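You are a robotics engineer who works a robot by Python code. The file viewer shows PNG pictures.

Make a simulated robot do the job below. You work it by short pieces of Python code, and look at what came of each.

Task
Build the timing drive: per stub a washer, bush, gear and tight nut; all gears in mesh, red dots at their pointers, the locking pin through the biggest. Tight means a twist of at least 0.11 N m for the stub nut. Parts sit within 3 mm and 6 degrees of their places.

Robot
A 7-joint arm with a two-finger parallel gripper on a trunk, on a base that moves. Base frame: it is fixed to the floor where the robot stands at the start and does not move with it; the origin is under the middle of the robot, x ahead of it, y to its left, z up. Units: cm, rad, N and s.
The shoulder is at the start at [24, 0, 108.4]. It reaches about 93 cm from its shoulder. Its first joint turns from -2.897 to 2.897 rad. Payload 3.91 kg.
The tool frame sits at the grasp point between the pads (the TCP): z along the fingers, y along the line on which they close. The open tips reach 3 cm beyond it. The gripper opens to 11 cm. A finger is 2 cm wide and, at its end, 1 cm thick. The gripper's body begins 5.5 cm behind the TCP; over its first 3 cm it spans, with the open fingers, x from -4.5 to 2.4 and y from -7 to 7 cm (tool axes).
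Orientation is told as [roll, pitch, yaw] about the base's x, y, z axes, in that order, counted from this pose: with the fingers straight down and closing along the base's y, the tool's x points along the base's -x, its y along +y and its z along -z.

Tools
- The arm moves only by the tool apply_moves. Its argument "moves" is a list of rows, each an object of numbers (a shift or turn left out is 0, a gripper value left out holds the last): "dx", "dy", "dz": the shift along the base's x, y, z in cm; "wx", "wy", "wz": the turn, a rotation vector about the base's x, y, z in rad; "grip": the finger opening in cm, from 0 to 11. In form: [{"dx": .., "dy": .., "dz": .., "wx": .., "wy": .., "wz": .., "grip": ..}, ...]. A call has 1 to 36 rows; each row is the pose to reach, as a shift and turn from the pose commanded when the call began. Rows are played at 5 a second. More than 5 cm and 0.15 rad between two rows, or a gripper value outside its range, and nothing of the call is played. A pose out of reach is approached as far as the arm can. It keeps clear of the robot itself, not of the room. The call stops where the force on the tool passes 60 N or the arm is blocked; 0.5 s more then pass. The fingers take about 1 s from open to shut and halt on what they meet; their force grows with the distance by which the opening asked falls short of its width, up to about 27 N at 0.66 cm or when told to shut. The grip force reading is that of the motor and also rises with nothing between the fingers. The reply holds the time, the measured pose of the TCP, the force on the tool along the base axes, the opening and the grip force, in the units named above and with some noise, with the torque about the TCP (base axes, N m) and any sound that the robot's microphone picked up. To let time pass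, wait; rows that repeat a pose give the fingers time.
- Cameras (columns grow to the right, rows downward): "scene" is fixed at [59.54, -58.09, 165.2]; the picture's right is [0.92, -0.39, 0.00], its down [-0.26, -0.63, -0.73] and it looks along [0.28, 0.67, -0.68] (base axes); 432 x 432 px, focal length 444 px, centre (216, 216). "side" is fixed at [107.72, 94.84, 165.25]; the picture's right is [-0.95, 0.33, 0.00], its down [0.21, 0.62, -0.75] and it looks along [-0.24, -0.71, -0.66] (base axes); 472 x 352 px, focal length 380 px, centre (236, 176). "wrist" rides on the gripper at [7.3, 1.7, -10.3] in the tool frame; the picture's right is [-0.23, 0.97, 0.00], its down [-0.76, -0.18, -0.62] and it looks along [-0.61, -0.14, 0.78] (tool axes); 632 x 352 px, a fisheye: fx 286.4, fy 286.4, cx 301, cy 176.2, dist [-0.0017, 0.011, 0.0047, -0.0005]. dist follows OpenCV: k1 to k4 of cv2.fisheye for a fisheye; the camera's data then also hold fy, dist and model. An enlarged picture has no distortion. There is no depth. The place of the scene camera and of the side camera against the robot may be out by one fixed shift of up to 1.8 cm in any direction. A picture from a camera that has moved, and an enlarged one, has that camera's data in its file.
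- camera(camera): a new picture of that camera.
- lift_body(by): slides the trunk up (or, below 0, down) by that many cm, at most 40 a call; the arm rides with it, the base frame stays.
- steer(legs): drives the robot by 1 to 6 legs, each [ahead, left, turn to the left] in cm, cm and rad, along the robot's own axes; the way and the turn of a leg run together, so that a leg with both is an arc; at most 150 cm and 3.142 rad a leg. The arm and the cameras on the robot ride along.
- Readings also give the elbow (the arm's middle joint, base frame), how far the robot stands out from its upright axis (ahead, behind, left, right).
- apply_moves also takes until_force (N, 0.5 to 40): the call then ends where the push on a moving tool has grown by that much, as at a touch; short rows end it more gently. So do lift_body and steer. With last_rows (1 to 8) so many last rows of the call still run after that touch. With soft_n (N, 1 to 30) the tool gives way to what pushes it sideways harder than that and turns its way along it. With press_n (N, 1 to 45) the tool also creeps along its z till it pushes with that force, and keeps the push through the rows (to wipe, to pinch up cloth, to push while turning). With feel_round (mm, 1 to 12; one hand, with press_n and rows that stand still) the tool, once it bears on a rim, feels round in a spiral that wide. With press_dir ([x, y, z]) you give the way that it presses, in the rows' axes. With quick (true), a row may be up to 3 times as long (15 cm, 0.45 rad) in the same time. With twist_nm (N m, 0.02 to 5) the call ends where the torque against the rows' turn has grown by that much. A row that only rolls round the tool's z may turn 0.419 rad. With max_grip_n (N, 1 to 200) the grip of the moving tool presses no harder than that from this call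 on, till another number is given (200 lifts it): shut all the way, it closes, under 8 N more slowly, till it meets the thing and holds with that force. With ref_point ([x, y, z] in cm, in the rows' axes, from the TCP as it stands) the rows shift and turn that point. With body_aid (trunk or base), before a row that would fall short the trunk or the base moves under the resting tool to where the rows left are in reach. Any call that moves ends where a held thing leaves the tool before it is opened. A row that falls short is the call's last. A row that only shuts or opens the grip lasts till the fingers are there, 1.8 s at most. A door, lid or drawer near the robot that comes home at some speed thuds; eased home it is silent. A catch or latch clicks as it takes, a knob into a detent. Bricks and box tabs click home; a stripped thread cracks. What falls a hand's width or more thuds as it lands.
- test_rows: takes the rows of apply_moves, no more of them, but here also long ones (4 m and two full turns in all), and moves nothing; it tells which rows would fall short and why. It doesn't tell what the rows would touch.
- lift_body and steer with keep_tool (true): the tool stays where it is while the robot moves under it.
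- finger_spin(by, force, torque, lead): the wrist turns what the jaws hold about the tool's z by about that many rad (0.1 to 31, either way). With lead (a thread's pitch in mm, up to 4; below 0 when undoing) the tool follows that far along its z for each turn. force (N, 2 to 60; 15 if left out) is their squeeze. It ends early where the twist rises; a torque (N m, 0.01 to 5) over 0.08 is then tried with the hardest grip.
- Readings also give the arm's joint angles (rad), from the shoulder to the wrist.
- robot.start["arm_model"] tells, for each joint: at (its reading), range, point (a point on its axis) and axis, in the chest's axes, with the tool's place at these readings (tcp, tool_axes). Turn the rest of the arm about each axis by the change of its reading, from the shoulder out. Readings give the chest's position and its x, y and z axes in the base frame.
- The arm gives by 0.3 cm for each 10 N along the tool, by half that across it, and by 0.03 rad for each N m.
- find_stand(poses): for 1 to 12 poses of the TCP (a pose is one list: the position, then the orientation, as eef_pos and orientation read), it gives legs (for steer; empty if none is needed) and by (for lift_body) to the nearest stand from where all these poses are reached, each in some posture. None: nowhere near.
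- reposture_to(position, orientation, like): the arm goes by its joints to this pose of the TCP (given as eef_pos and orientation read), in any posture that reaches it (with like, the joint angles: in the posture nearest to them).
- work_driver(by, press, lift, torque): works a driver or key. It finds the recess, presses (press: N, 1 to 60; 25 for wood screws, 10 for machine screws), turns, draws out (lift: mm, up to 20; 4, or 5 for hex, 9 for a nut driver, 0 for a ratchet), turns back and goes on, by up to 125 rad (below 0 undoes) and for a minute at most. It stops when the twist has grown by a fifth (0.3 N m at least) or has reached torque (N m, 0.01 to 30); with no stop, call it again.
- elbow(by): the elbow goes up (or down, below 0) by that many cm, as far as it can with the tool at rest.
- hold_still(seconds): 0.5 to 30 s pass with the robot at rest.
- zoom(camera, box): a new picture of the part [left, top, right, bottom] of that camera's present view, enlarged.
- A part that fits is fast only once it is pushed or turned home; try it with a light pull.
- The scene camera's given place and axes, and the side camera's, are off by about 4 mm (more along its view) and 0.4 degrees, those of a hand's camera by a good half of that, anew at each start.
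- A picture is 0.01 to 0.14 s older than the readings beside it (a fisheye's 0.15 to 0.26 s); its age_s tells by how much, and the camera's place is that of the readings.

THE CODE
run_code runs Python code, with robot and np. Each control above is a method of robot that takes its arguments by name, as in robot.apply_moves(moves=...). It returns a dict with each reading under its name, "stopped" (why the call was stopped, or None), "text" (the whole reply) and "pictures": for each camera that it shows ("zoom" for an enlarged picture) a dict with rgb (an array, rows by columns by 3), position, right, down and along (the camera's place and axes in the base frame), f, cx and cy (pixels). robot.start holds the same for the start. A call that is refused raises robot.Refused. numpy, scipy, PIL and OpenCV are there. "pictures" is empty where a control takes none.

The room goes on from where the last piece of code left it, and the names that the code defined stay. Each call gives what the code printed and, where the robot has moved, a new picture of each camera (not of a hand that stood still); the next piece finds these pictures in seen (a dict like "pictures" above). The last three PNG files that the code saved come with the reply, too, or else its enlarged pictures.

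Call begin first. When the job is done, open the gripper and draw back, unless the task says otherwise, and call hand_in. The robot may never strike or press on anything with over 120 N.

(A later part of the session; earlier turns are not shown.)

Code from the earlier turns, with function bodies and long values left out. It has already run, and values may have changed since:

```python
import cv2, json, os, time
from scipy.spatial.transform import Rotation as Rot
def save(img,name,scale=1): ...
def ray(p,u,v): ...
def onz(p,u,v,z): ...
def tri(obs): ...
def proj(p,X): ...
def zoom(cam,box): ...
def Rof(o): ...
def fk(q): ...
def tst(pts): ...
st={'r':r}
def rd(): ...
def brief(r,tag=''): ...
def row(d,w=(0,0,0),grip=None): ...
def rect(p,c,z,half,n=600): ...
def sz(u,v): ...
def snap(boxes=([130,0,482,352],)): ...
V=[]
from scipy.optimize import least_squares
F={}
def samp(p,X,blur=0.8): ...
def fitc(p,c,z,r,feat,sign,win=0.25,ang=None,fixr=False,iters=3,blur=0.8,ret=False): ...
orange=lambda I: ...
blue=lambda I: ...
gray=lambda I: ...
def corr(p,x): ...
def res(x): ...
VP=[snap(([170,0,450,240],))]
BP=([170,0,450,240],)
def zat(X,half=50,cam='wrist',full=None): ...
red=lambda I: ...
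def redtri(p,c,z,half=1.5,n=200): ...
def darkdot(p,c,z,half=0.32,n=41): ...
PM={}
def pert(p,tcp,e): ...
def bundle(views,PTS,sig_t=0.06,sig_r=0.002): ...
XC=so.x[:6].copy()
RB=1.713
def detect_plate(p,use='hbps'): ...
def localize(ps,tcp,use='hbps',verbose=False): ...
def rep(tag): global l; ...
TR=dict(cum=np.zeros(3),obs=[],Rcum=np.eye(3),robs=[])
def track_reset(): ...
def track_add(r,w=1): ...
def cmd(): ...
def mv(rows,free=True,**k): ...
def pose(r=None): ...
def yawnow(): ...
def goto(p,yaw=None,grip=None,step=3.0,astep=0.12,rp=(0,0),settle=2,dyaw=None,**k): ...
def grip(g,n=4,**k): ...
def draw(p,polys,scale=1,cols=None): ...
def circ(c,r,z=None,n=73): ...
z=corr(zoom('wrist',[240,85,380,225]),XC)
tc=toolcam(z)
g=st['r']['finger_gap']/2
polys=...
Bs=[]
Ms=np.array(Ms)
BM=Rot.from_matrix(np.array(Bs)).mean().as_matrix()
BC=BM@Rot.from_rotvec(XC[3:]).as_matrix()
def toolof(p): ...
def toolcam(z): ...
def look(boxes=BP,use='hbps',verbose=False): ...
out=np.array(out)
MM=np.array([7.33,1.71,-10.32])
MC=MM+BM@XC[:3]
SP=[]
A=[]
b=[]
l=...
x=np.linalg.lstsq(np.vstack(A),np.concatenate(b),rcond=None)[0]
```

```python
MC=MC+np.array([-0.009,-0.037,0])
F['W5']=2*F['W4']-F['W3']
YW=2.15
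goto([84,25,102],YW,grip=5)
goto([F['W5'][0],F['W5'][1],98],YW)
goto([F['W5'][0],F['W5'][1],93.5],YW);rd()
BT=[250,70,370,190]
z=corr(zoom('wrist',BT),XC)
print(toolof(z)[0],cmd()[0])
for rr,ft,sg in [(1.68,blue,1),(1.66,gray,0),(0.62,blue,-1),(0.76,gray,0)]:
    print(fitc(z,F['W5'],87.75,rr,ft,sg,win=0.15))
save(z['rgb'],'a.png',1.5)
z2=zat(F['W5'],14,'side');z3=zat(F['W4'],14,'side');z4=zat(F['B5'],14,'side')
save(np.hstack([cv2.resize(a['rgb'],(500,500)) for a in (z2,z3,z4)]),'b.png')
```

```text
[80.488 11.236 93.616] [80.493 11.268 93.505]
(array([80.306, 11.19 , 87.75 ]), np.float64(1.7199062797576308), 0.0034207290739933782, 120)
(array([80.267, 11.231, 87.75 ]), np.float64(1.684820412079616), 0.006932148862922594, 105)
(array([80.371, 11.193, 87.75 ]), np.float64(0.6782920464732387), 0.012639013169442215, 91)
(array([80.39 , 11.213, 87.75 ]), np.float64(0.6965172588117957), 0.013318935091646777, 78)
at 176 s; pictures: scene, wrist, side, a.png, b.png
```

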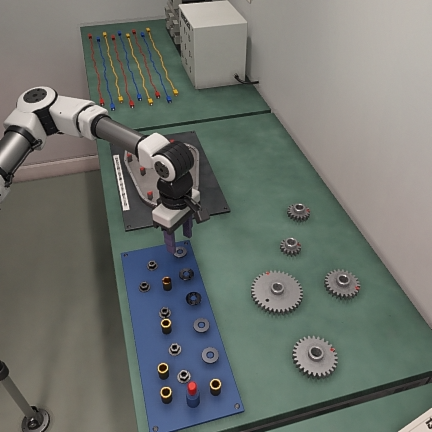

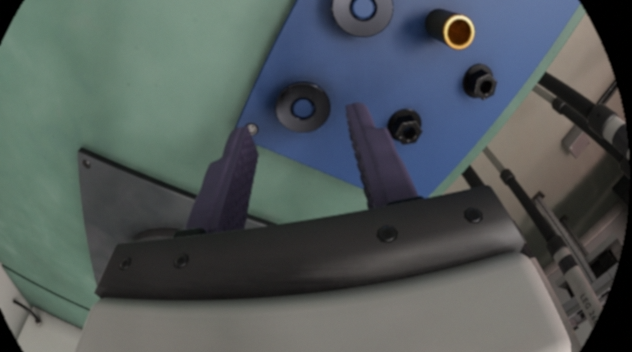

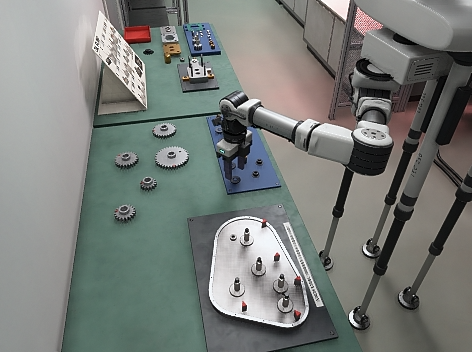

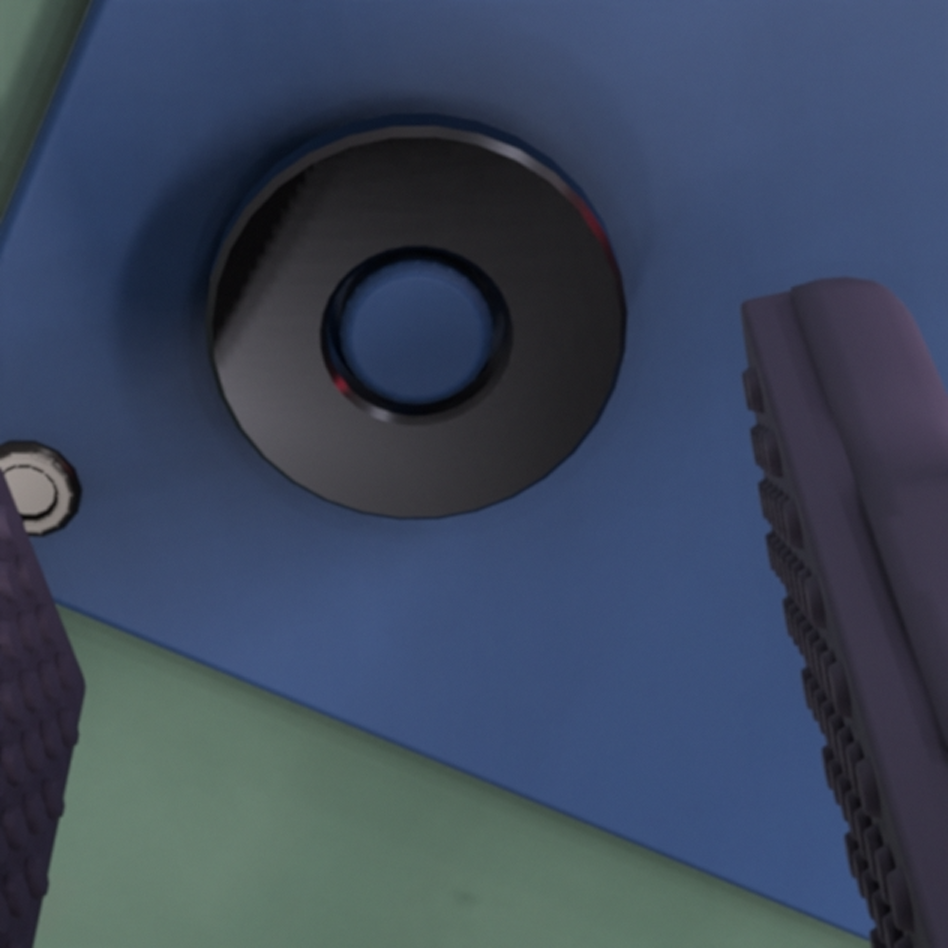

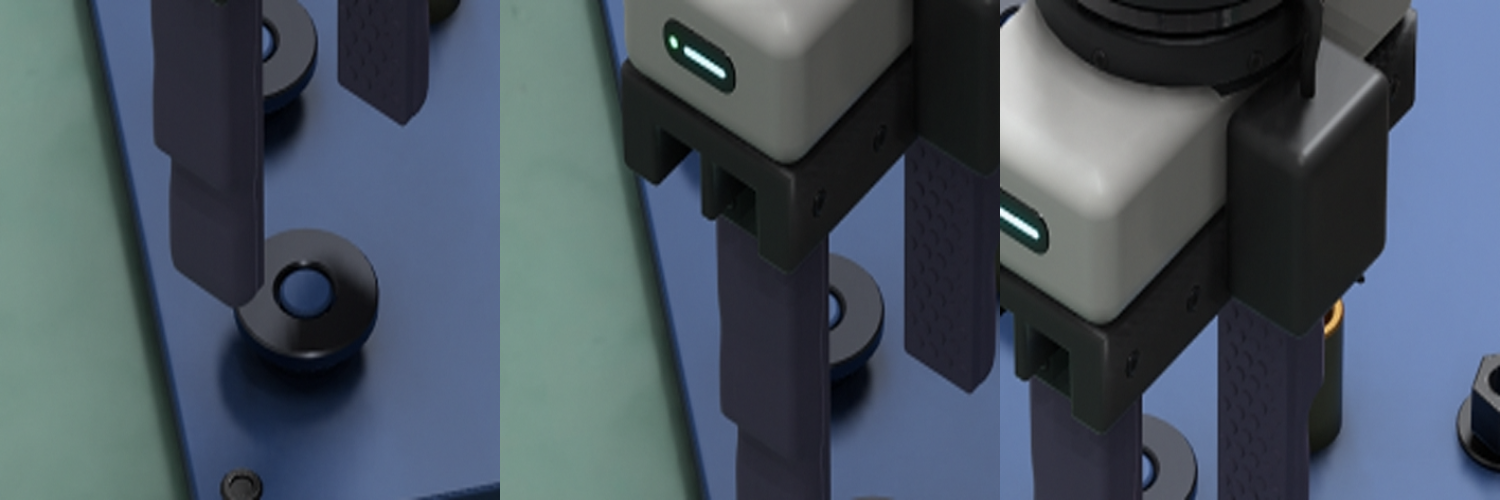

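```python
c=np.array([80.4,11.23])
r=goto([*c,90.25],YW,step=1.0,until_force=6);brief(r)
r=grip(2.6,6);brief(r)
z=corr(zoom('wrist',BT),XC)
r=goto([*c,91.5],step=0.3);brief(r)
r=goto([*c,96],step=2);brief(r);rd()
z2=corr(zoom('wrist',BT),XC)
tc=toolcam(z2)
for zz in (2.4,2.5,2.6): print(fitc(tc,(0,0),zz,1.66,gray,0,win=0.25),fitc(tc,(0,0),zz,0.78,gray,0,win=0.15))
save(np.hstack([z['rgb'],z2['rgb']]),'a.png',1.3)
```

```text
pos [80.46, 11.25, 90.21] ori [0.003, 0.002, 2.149] F [0.1, 0.0, 0.7] [0.09, 0.08, -0.1] T [0.0, 0.0, 0.0] gap 5.05 gf 0.1 stop None
 pos [80.43, 11.23, 90.2] ori [0.004, 0.002, 2.149] F [0.4, -1.0, -0.3] [-0.4, -0.12, -0.16] T [-0.01, -0.02, 0.0] gap 3.22 gf 26.5 stop None
 pos [80.35, 11.19, 91.5] ori [0.004, 0.002, 2.149] F [-0.2, 0.7, 0.7] [-0.29, 0.12, -0.4] T [0.0, 0.03, -0.03] gap 3.22 gf 26.8 stop None
 pos [80.37, 11.36, 95.99] ori [0.004, 0.002, 2.149] F [0.1, -0.3, -0.6] [-0.46, 0.06, -0.06] T [0.0, -0.02, -0.02] gap 3.21 gf 26.4 stop None
(array([ 0.033, -0.033,  2.4  ]), np.float64(1.7182421536801735), 0.007162842901750177, 75) (array([ 0.031, -0.029,  2.4  ]), np.float64(0.7298187996119937), 0.0015953625030135088, 106)
(array([-0.024, -0.047,  2.5  ]), np.float64(1.7317472187869212), 0.006661890079646904, 75) (array([-0.026, -0.043,  2.5  ]), np.float64(0.7355551040928604), 0.0015287921038683594, 106)
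(array([-0.035, -0.055,  2.6  ]), np.float64(1.783330276925448), 0.01814217254637951, 71) (array([ 0.003, -0.036,  2.6  ]), np.float64(0.6709626918213336), 0.014597131822326415, 89)
at 183 s; pictures: scene, wrist, side, a.png
```

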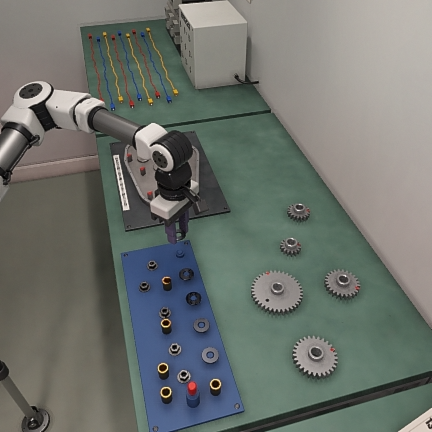

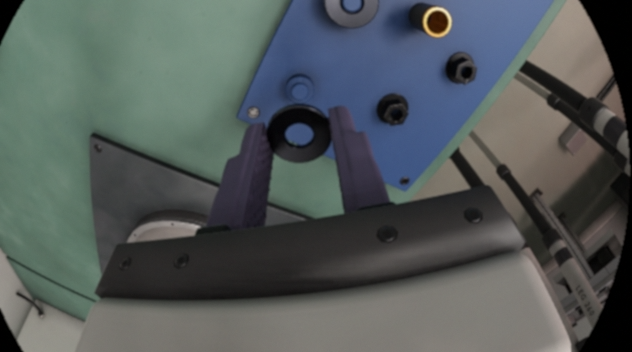

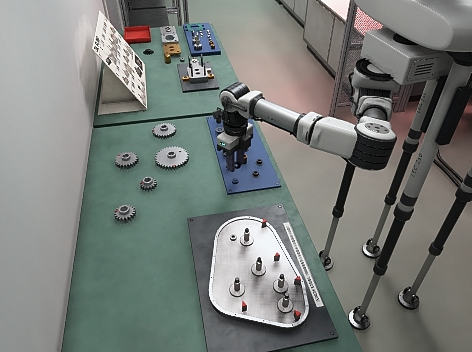

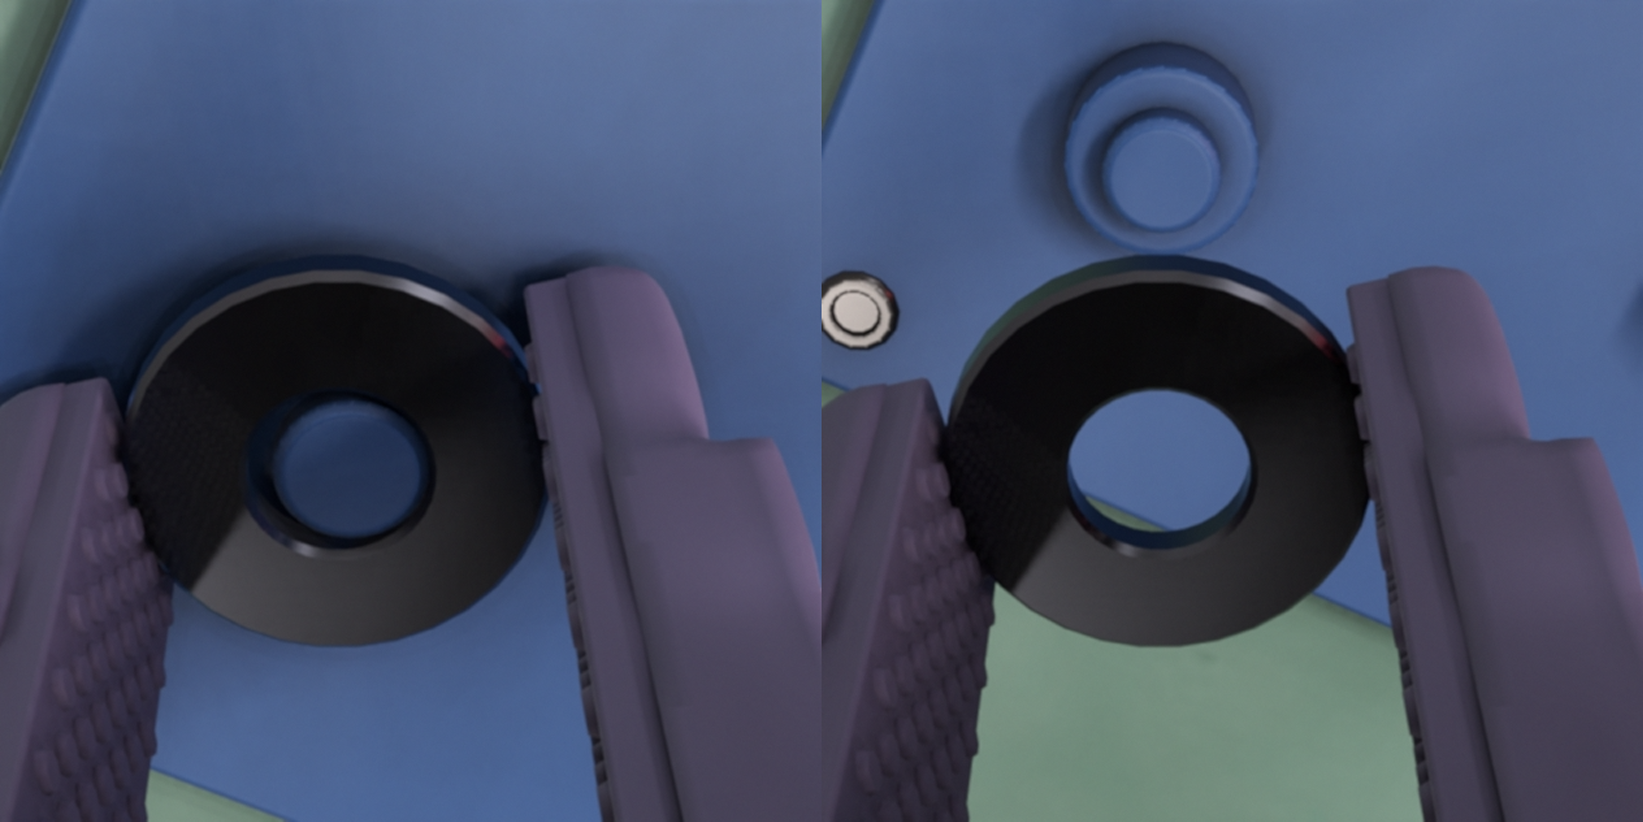

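```python
BW=([170,0,450,240],)
def align(xy,z,off=(0,0,0),yaw=None,tol=0.035,n=4,use='hbps',boxes=BW,verbose=True):
    """bring the tool-frame point off (xy only) over xy, TCP at height z; uses plate marks; returns last look"""
    vis=[]
    for it in range(n):
        l=look(boxes,use)
        if len(l['ns'])<2: print('few marks',l['ns']);return l
        pt=l['tcp']+l['R']@np.array(off,float)
        err=np.r_[np.array(xy[:2])-pt[:2],z-l['tcp'][2]]
        vis.append(pt[:2]-TR['cum'][:2])
        if verbose: print('  err',err,len(l['ns']),l['sd'],'tilt',l['R'][:2,2]*1000)
        if np.linalg.norm(err[:2])<tol and abs(err[2])<0.15 or it==n-1: break
        m=np.array(xy[:2])-(np.mean(vis,0)+TR['cum'][:2])
        d=np.r_[0.5*m+0.5*err[:2],err[2] if abs(err[2])>0.1 else 0]
        mv([row(d)]*2)
    l['err']=err
    return l
goto([80.4,14,99],YW)
S_=PM['bB']
goto([S_[0],S_[1],99],YW)
goto([S_[0],S_[1],96.2],YW)
l=align(S_,96.2,(0.01,-0.03,2.5))
z=corr(zoom('wrist',BT),XC);z=pert(z,l['cam'],l['e'])
save(draw(z,[circ(S_,0.7,91.2),circ(S_,0.5,92.4),circ(S_,1.713)],1.5),'a.png')
z2=zat([*S_[:2],92],20,'side');z3=zat([*S_[:2],90.5],20,'scene')
save(np.hstack([cv2.resize(a['rgb'],(500,500)) for a in (z2,z3)]),'b.png')
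```

```text
err [0.139 0.166 0.213] 7 [0.015 0.008 0.01 ] tilt [2.235 1.623]
  err [-0.057 -0.007 -0.141] 6 [0.009 0.007 0.008] tilt [2.977 1.963]
  err [-0.062 -0.012  0.003] 6 [0.009 0.007 0.009] tilt [2.768 1.599]
  err [-0.063 -0.014 -0.007] 6 [0.009 0.007 0.008] tilt [2.821 1.533]
at 192 s; pictures: scene, wrist, side, a.png, b.png
```

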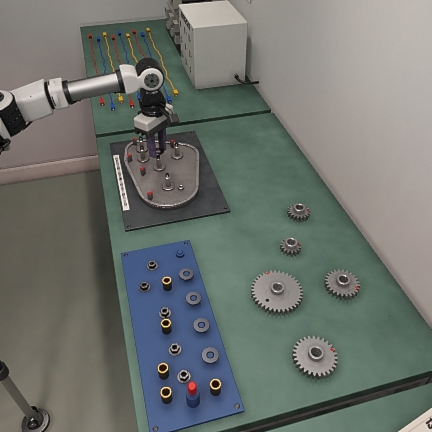

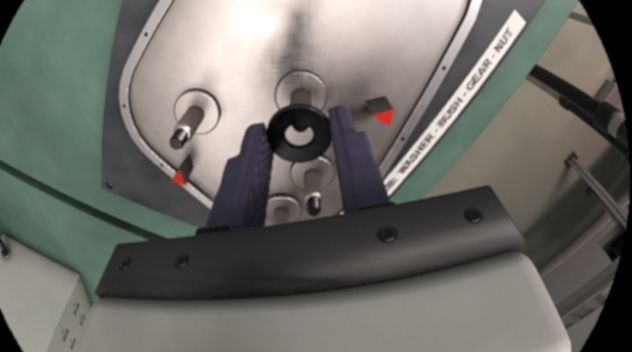

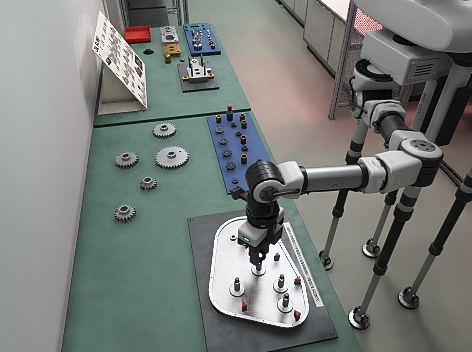

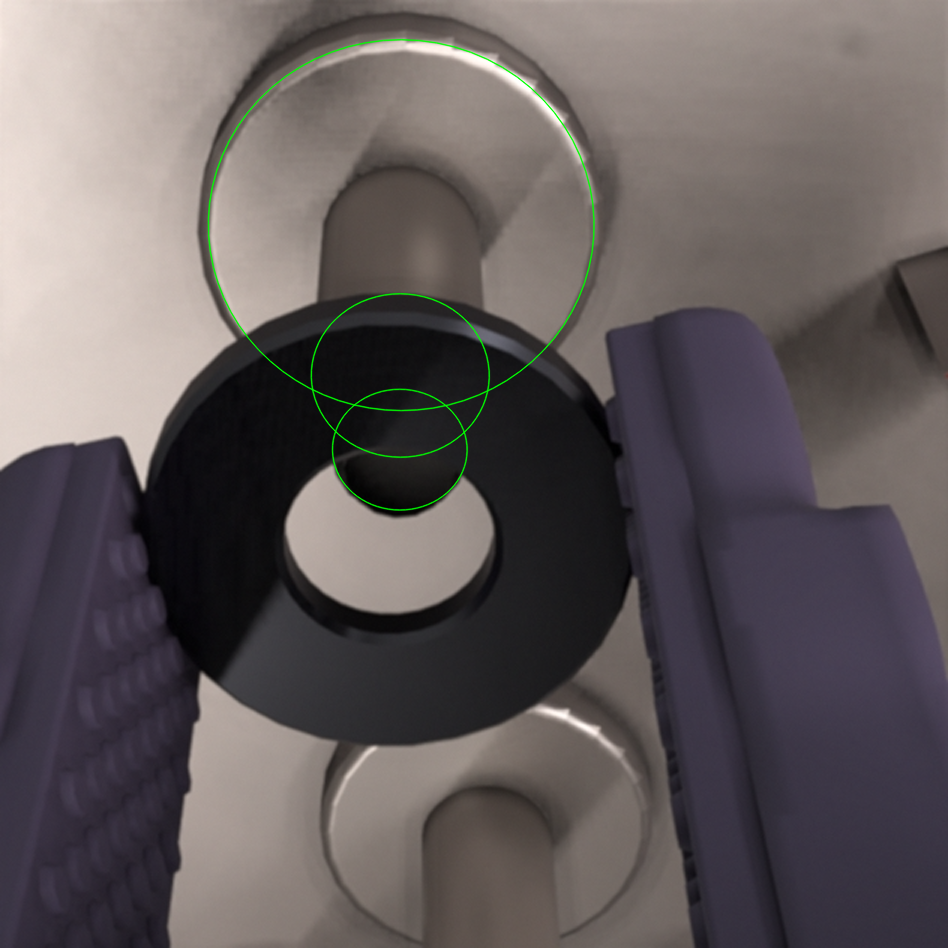

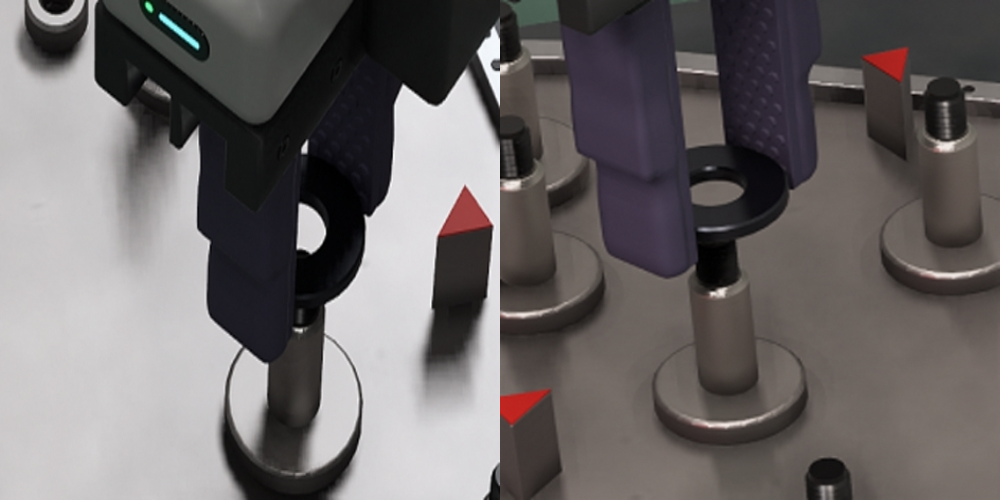

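```python
def down(dz,step=0.15,uf=4,lat=(0,0),**k):
    n=int(min(34,max(1,np.ceil(abs(dz)/step))))
    rows=[row((lat[0],lat[1],-dz*(i+1)/n)) for i in range(n)]+[row((lat[0],lat[1],-dz))]*2
    return mv(rows,free=False,until_force=uf,**k)
r=down(1.8,0.3,lat=(-0.03,0));brief(r)
l=align(S_,94.4,(0.01,-0.03,2.5),n=2)
r=down(l['tcp'][2]-91.7,0.12,uf=5);brief(r);
l=look(verbose=True);print(l['tcp'],st['r']['mean force'])
z=corr(zoom('wrist',BT),XC)
z3=zat([*S_[:2],88.5],20,'scene')
save(np.hstack([z['rgb'],cv2.resize(z3['rgb'],(632,632))]),'a.png')
```

```text
pos [85.89, 44.83, 94.45] ori [-0.005, 0.0, 2.149] F [1.1, 0.4, 0.2] [0.25, -0.08, 0.07] T [0.04, 0.0, -0.03] gap 3.21 gf 26.7 stop None
  err [-0.09  -0.155 -0.023] 4 [0.009 0.01  0.013] tilt [2.432 1.184]
  err [-0.012  0.027 -0.023] 5 [0.008 0.007 0.011] tilt [2.661 1.31 ]
 pos [85.77, 44.68, 93.92] ori [-0.007, -0.002, 2.149] F [0.4, 0.3, 0.2]  T [0.02, -0.01, 0.02] gap 3.21 gf 26.5 stop stopped in row 8: the force on the tool changed by as much as was asked; the commanded pose now lies on the row's line, as far along as the tool got
loc ['h2', 'bC', 'pB', 'pC'] e [-0.003 -0.079 -0.175] sd [0.011 0.012 0.015] rms 1.5
[85.824 44.599 93.929] [0.55, 1.0, 0.5]
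at 197 s; pictures: scene, wrist, side, a.png
```

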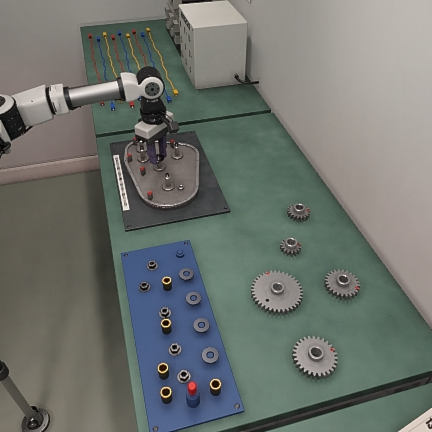

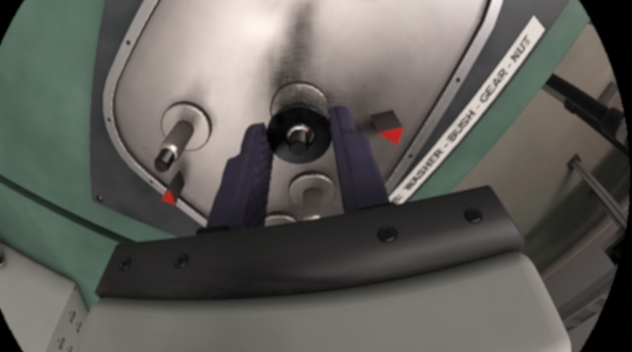

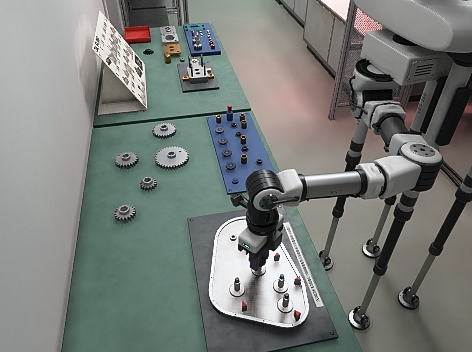

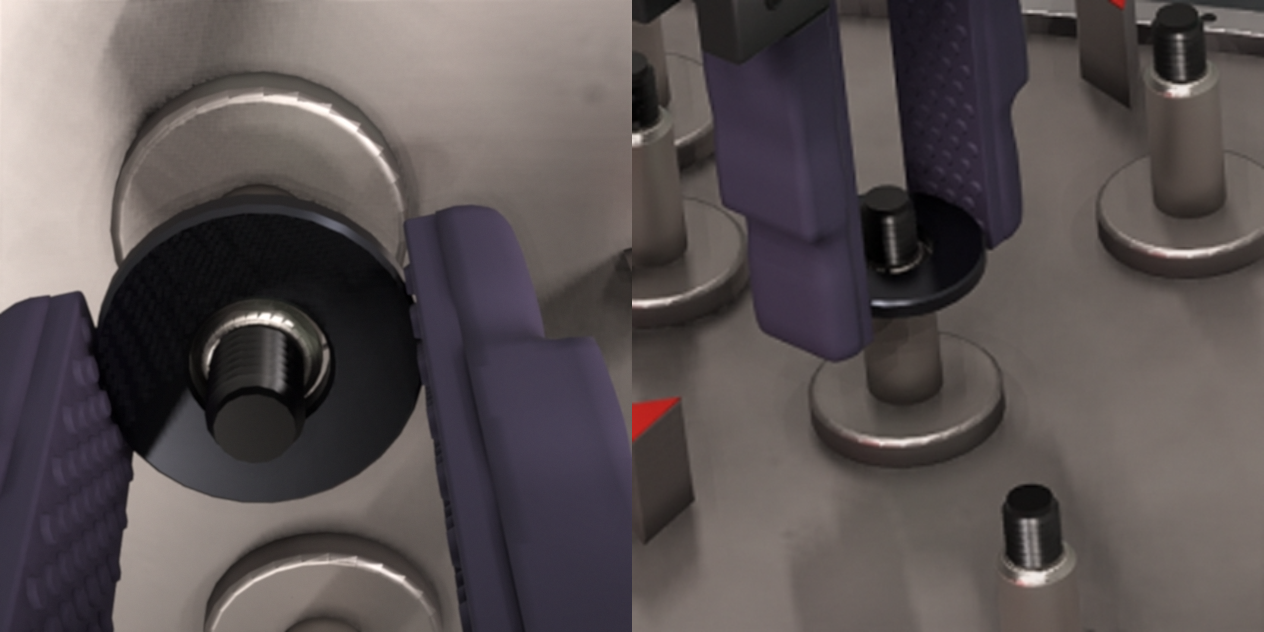

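```python
r=down(0.5,0.08,uf=10);brief(r)
l=look(verbose=True);print(l['tcp'],st['r']['mean force'])
if not r['stopped']:
    r=down(l['tcp'][2]-91.7,0.15,uf=12);brief(r)
    l=look(verbose=True);print(l['tcp'],st['r']['mean force'])
z=corr(zoom('wrist',BT),XC)
z3=zat([*S_[:2],88.5],20,'scene')
save(np.hstack([z['rgb'],cv2.resize(z3['rgb'],(632,632))]),'a.png')
```

```text
pos [85.73, 44.74, 93.43] ori [0.001, -0.002, 2.149] F [-1.0, 4.1, 1.2] [-0.88, 3.89, 1.02] T [0.09, 0.05, 0.02] gap 3.19 gf 25.6 stop None
loc ['h2', 'bC', 'pB', 'pC'] e [-0.05  -0.011 -0.023] sd [0.009 0.009 0.012] rms 0.69
[85.788 44.655 93.35 ] [-1.41, 3.26, 0.69]
 pos [85.76, 44.72, 91.82] ori [0.001, -0.002, 2.149] F [-0.1, 3.5, 2.0] [-0.43, 3.4, 0.95] T [0.07, 0.03, 0.0] gap 3.19 gf 26.4 stop None
loc ['h2', 'pB'] e [ 0.019 -0.08  -0.035] sd [0.037 0.027 0.047] rms 0.53
[85.779 44.673 91.701] [-0.35, 3.57, 1.16]
at 203 s; pictures: scene, wrist, side, a.png
```

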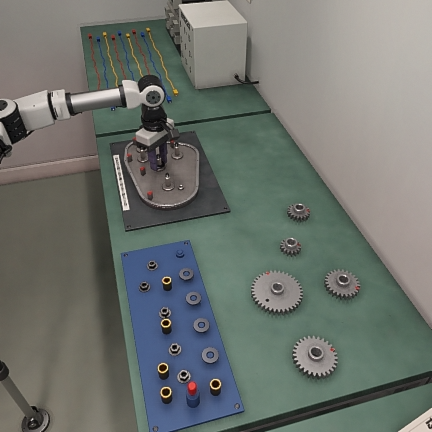

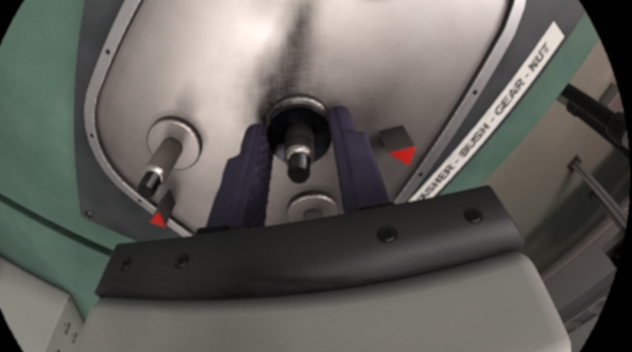

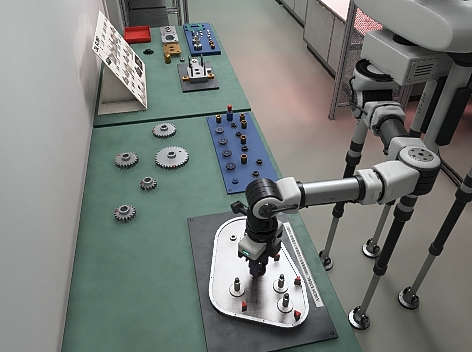

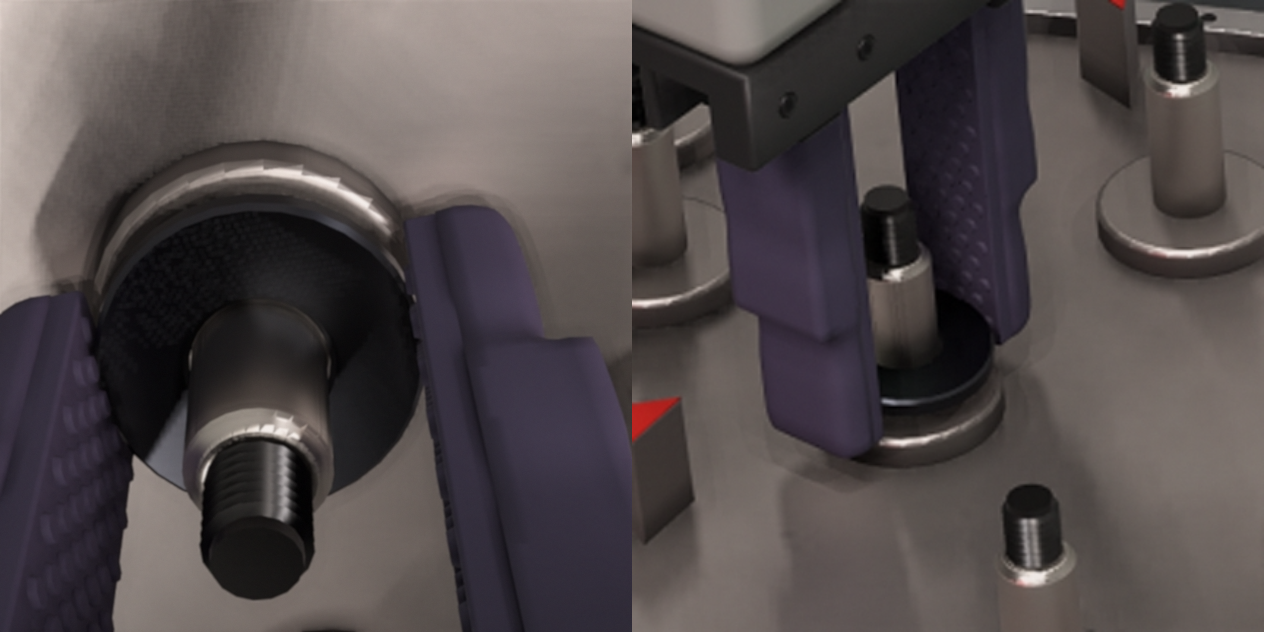

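```python
r=grip(4.2,5);brief(r)
r=mv([row((0,0,1)),row((0,0,3)),row((0,0,5)),row((0,0,7)),row((0,0,7))],until_force=10);brief(r)
l=look(verbose=True)
z=zat([*S_[:2],89.5],45)
z3=zat([*S_[:2],88.5],20,'scene')
save(np.hstack([z['rgb'],cv2.resize(z3['rgb'],(632,632))]),'a.png')
```

```text
pos [85.79, 44.65, 91.79] ori [0.001, 0.0, 2.149] F [-0.6, -0.3, -0.2] [-0.14, 0.93, 0.19] T [0.0, -0.01, 0.02] gap 4.24 gf 0.1 stop None
 pos [85.86, 44.58, 98.84] ori [0.001, 0.0, 2.149] F [-0.2, -0.5, -0.7]  T [0.0, 0.01, 0.0] gap 4.24 gf 0.0 stop None
loc ['h0', 'h2', 'h3', 'h11', 'bC', 'bD', 'pB', 'pC'] e [ 0.021 -0.019 -0.012] sd [0.009 0.007 0.008] rms 0.4
at 209 s; pictures: scene, wrist, side, a.png
```

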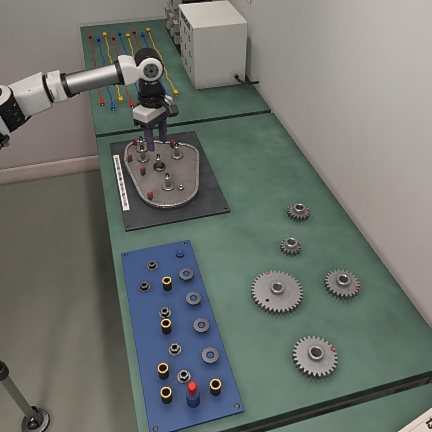

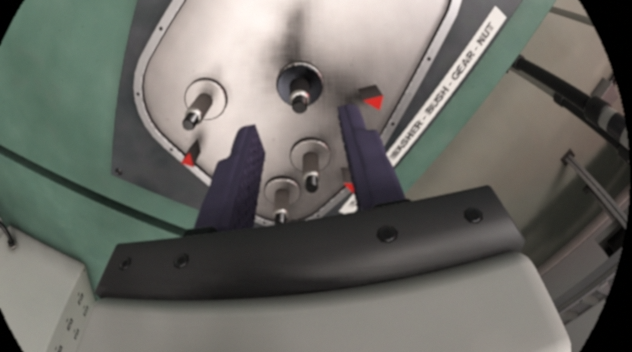

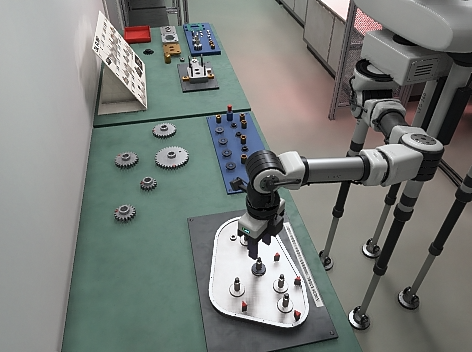

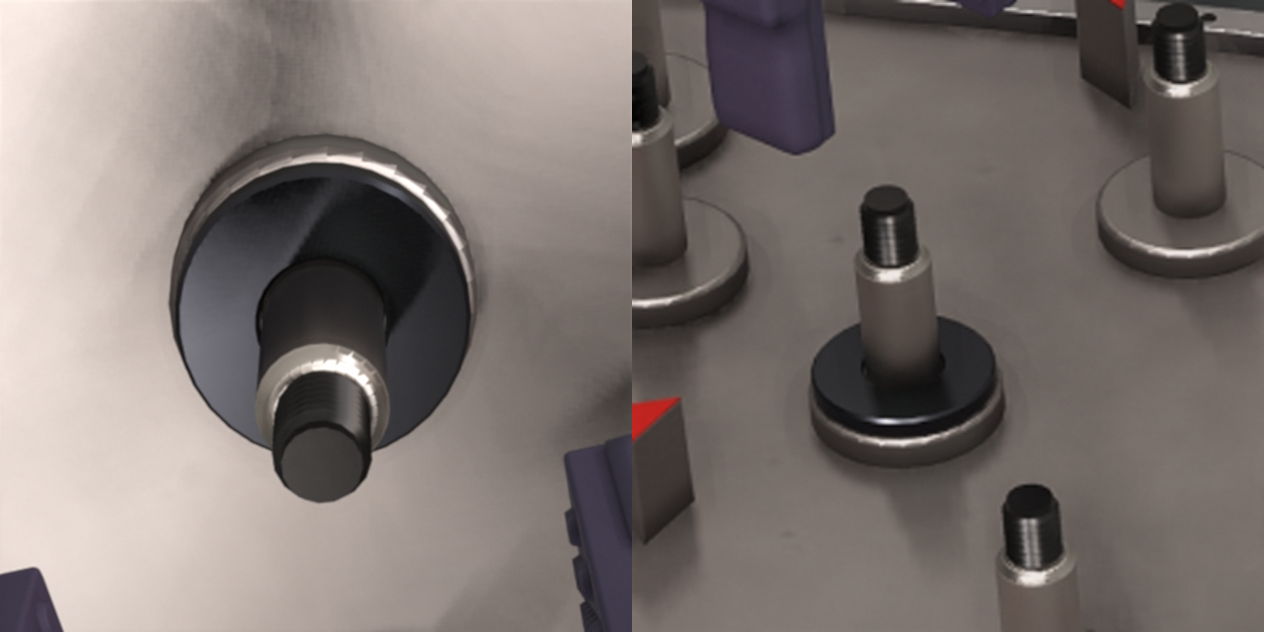

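```python
# add the two missing rim holes and the stub tops
def detect_plate(p,use='hbps'):
    O={}
    for n,X in PM.items():
        if n[0] not in use or n in COVER: continue
        if (X-p['position'])@p['along']<3: continue
        if n[0]=='h':
            o=darkdot(p,X,X[2],half=0.36,n=51)
            if o and np.linalg.norm(o[0]-X)<0.3: O[n]=proj(p,o[0])
        elif n[0]=='b':
            o=fitc(p,X,X[2],RB,gray,-1,win=0.2,blur=0.6)
            if o and o[3]>64 and abs(o[1]-RB)<0.025: O[n]=proj(p,o[0])
        elif n[0]=='s':
            o=fitc(p,X,X[2],0.8,gray,-1,win=0.2,blur=0.6)
            if o and o[3]>80: O[n]=proj(p,o[0])
        elif n[0]=='p':
            o=redtri(p,X,X[2])
            if o and 0.84<o[1]<1.06: O[n]=proj(p,o[0])
    return O
COVER=set()
for nme,g0 in (('h10',(98.8,49.3)),('h13',(84.3,60.4))):
    fs=[]
    for yaw,l,c,cu in SP:
        o=darkdot(l['ps'][0],np.r_[g0,88.405],88.405,half=0.8,n=101)
        if o: fs.append(o[0])
    print(nme,np.array(fs))
    if fs: PM[nme]=np.median(fs,0)
save(np.hstack([rect(SP[i][1]['ps'][0],(87,48),88.405,15,600) for i in (0,1,2)]),'a.png')
```

```text
h10 [[98.778 49.311 88.405]
 [98.776 49.312 88.405]
 [98.78  49.318 88.405]]
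h13 [[84.229 60.341 88.405]
 [84.229 60.357 88.405]
 [84.231 60.348 88.405]
 [84.227 60.361 88.405]
 [84.224 60.347 88.405]]
at 209 s; pictures: a.png
```

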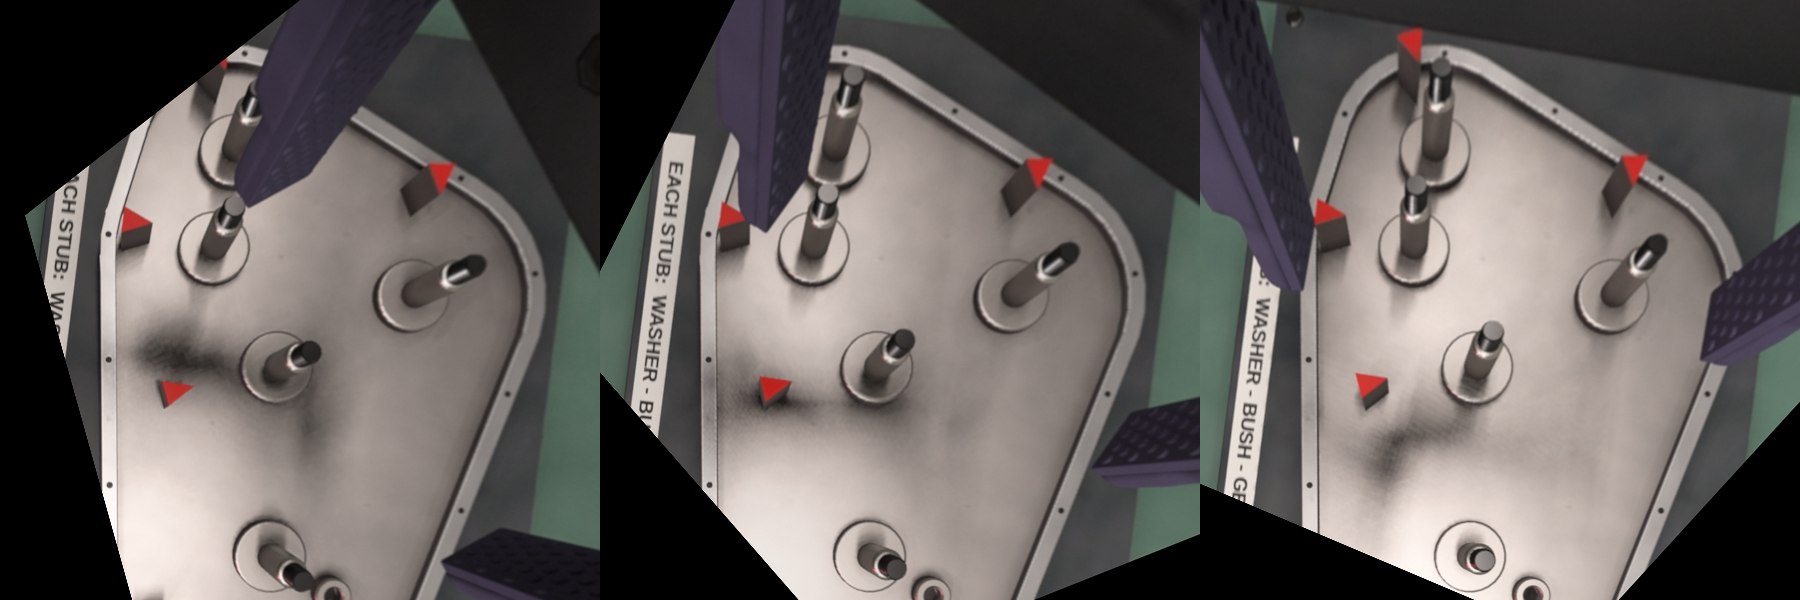

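```python
PV=[l['ps'][0] for _,l,_,_ in SP]
for v in VP:
    p=corr(v['z'][0],XC);t=toolof(p)[0];e,ns,sd=localize([p],t);PV.append(pert(p,t,e))
OO=[detect_plate(p) for p in PV]
nm=list(PM);grp='hbps';nv=len(PV)
x0=np.r_[np.zeros(6*nv),np.concatenate([PM[n][:2] for n in nm]),[np.mean([PM[n][2] for n in nm if n[0]==g]) for g in grp]]
def unp(x):
    o=6*nv;return {n:np.r_[x[o+2*k:o+2*k+2],x[o+2*len(nm)+grp.index(n[0])]] for k,n in enumerate(nm)}
TC=[toolof(p)[0] for p in PV]
def res(x):
    Pt=unp(x);out=[]
    for i,(p,O) in enumerate(zip(PV,OO)):
        q=pert(p,TC[i],x[6*i:6*i+6]);ns=list(O)
        e=proj(q,np.array([Pt[n] for n in ns]))-np.array([O[n] for n in ns])
        w=np.array([1/(0.2 if n[0]=='h' else 0.6 if n[0]=='p' else 0.35) for n in ns]);out.append((e*w[:,None]).ravel())
    return np.concatenate(out+[(x[:6*nv].reshape(-1,6)/([0.03]*3+[0.001]*3)).ravel()])
s2=least_squares(res,x0,loss='cauchy',f_scale=2,x_scale='jac',max_nfev=15)
P2=unp(s2.x);print(np.sqrt(np.mean(s2.fun**2)))
for n in nm: print(n,P2[n],P2[n]-PM[n],sum(n in O for O in OO))
PM.update(P2);PV=[pert(p,TC[i],s2.x[6*i:6*i+6]) for i,p in enumerate(PV)]
ST={a:PM['b'+a].copy() for a in 'ABCDE'}
PA={}
for a in 'ABCDE':
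    d=PM['p'+a]-ST[a];PA[a]=np.arctan2(d[1],d[0]);print(a,np.linalg.norm(d[:2]),np.degrees(PA[a]))
d=PM['so']-ST['A'];print(np.linalg.norm(d[:2]),np.degrees(np.arctan2(d[1],d[0])))
for a,b in ['AB','BC','BD','DE']: d=ST[b]-ST[a];print(a,b,np.linalg.norm(d),np.degrees(np.arctan2(d[1],d[0])))
l=look(boxes=([260,60,360,160],),use='');l2=look(verbose=True)
zz=pert(corr(zoom('wrist',[260,55,350,145]),XC),l2['cam'],l2['e'])
save(draw(zz,[circ(ST['B'],0.7,91.3),circ(ST['B'],0.425,92.6),circ(ST['B'],1.7,88.71),circ(ST['B'],0.7,88.71)],1.5),'a.png')
```

```text
0.3301651159620313
h0 [79.227 57.306 88.406] [ 0.002 -0.006  0.   ] 12
h1 [77.406 51.293 88.406] [0.005 0.001 0.   ] 6
h2 [77.417 45.008 88.406] [0.002 0.    0.   ] 26
h3 [77.464 38.725 88.406] [-0.    -0.001  0.   ] 24
h4 [77.958 32.5   88.406] [-0.003 -0.003  0.   ] 19
h5 [82.028 27.94  88.406] [-0.    -0.002  0.   ] 13
h6 [88.124 27.579 88.406] [-0.001 -0.004  0.   ] 9
h7 [92.704 31.627 88.406] [ 0.002 -0.002  0.   ] 11
h8 [95.068 37.447 88.406] [-0.001 -0.004  0.   ] 16
h9 [97.39  43.287 88.406] [-0.002 -0.005  0.   ] 10
h10 [98.775 49.308 88.406] [-0.004 -0.003  0.001] 5
h11 [95.062 54.093 88.406] [-0.007 -0.     0.   ] 6
h12 [89.751 57.455 88.406] [-0.004  0.003  0.   ] 7
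bA [85.501 35.135 88.387] [-0.    -0.004 -0.026] 25
bB [85.854 44.623 88.387] [-0.003 -0.    -0.026] 22
bC [92.654 48.227 88.387] [ 0.006  0.017 -0.026] 19
bD [82.683 50.611 88.387] [-0.01   0.002 -0.026] 23
bE [83.731 55.48  88.387] [-0.011  0.005 -0.026] 6
pA [79.432 31.926 90.213] [-0.004 -0.009 -0.014] 16
pB [80.529 43.25  90.213] [-0.007  0.005 -0.014] 27
pC [92.854 53.292 90.213] [ 0.002 -0.011 -0.014] 10
pD [78.562 51.145 90.213] [-0.001  0.003 -0.014] 20
pE [82.595 59.055 90.213] [ 0.003  0.014 -0.014] 6
so [88.578 33.223 88.652] [ 0.    -0.004 -0.004] 18
h13 [84.228 60.346 88.406] [-0.001 -0.003  0.001] 7
A 6.86516997853823 -152.12640110660018
B 5.498979778697132 -165.5418770024972
C 5.069201682117004 87.74146933911898
D 4.1553015483303515 172.6198471207515
E 3.7511243914968095 107.62166545891492
3.6224091667448364 -31.86383456763336
A B 9.494207473036724 87.87161040798746
B C 7.696363772138269 27.917856991956754
B D 6.7758461943307 117.90196766738292
D E 4.979903162950659 77.85356179877114
loc ['h0', 'h2', 'h3', 'h11', 'bC', 'bD', 'pB', 'pC', 'h13'] e [ 0.013 -0.014 -0.031] sd [0.009 0.007 0.008] rms 0.46
at 210 s; pictures: scene, wrist, side, a.png
```

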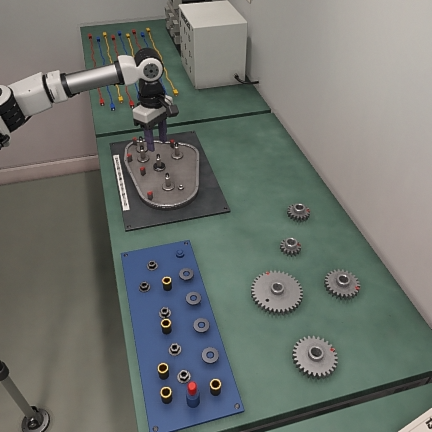

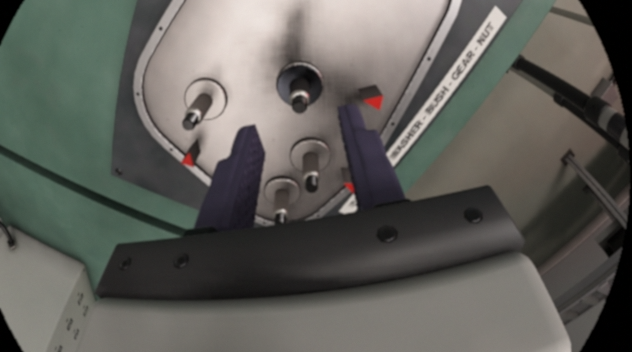

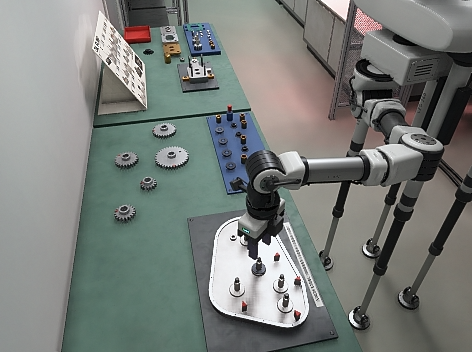

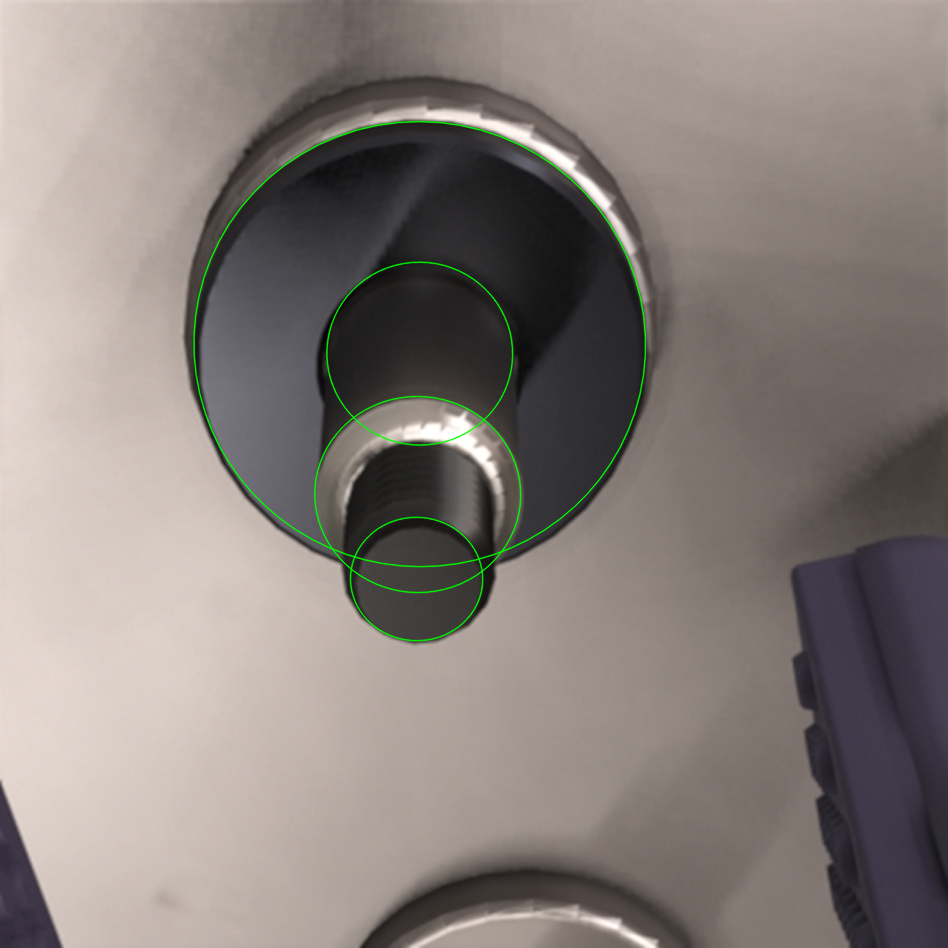

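```python
COVER={'bB'}
BW=([90,0,330,240],[290,0,530,240])
def inhand_circle(z0,r_true,feat,sign,win=0.15,box=None,c0=(0,0),ang=None):
    z=corr(zoom('wrist',box or BT),XC);tc=toolcam(z)
    o=fitc(tc,c0,z0,r_true,feat,sign,win=win,ang=ang)
    if o is None: return None,z
    X=MC+(o[0]-MC)*r_true/o[1]
    return (X,o),z
def pick_washer(n):
    c=F[n][:2]+np.array([-0.03,0])
    goto([*c,98],YW,grip=4.8)
    goto([*c,93.5],YW);rd()
    z=corr(zoom('wrist',BT),XC);o=fitc(z,c,87.8,1.71,blue,1,win=0.3)
    t,Rm=toolof(z);print('washer seen',o,'model',c,'cam-cmd',t-cmd()[0])
    seen_=o[0][:2]-(t-cmd()[0])[:2]+0.06*Rm[:2,0]*-1
    assert np.linalg.norm(seen_-c)<0.4
    c=(c+seen_)/2
    r=goto([*c,90.3],YW,step=1.0,until_force=6);assert not r['stopped']
    r=grip(2.6,6);brief(r,'grip');assert 3.1<r['finger_gap']<3.35
    r=goto([*c,91.5],step=0.3)
    r=goto([*c,98.5],step=2);rd()
    h,z=inhand_circle(2.4,0.725,gray,0,win=0.2);print('in hand',h)
    return h[0],z
def place_washer(a,off):
    S_=ST[a]
    goto([S_[0],S_[1],99],YW);goto([S_[0],S_[1],96.2],YW)
    l=align(S_,96.2,off,n=2,tol=0.06)
    assert np.linalg.norm(l['err'][:2])<0.15
    r=down(l['tcp'][2]-94.5,0.3);assert not r['stopped'],r['text']
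    l=align(S_,94.5,off,n=3,tol=0.05)
    r=down(l['tcp'][2]-91.72,0.1,uf=12);brief(r,'down')
    z=corr(zoom('wrist',BT),XC)
    if r['stopped']: save(z['rgb'],'a.png');raise Exception('stopped')
    r=grip(4.2,5)
    r=mv([row((0,0,1)),row((0,0,3)),row((0,0,5)),row((0,0,7)),row((0,0,7))],until_force=10);brief(r,'up');rd()
    COVER.add('b'+a)
    return z,zat([*S_[:2],89.5],45)
goto([82,25,99.5],YW)
off,z1=pick_washer('W4')
assert np.linalg.norm(off[:2])<0.3 and 2.0<off[2]<2.8
z2,z3=place_washer('A',off)
save(np.hstack([z1['rgb'],z2['rgb'],z3['rgb']]),'a.png')
```

```text
washer seen (array([79.559,  4.215, 87.8  ]), np.float64(1.711267868483139), 0.003308549501029101, 120) model [79.572  4.25 ] cam-cmd [0.057 0.02  0.08 ]
grip pos [79.51, 4.1, 90.42] ori [-0.005, 0.004, 2.149] F [0.0, 0.1, 0.1] [0.1, 0.01, 0.25] T [0.04, 0.02, 0.03] gap 3.22 gf 26.6 stop None
in hand (array([-0.659, -0.185,  3.751]), (array([0.11 , 0.001, 2.4  ]), np.float64(0.6553982123663816), 0.014174436977639093, 89))
Traceback (most recent call last):
  File "code34", line 41, in <module>
    assert np.linalg.norm(off[:2])<0.3 and 2.0<off[2]<2.8
           ^^^^^^^^^^^^^^^^^^^^^^^^^^^^^^^^^^^^^^^^^^^^^^
AssertionError
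at 221 s; pictures: scene, wrist, side, 438_zoom.png, 444_zoom.png
```

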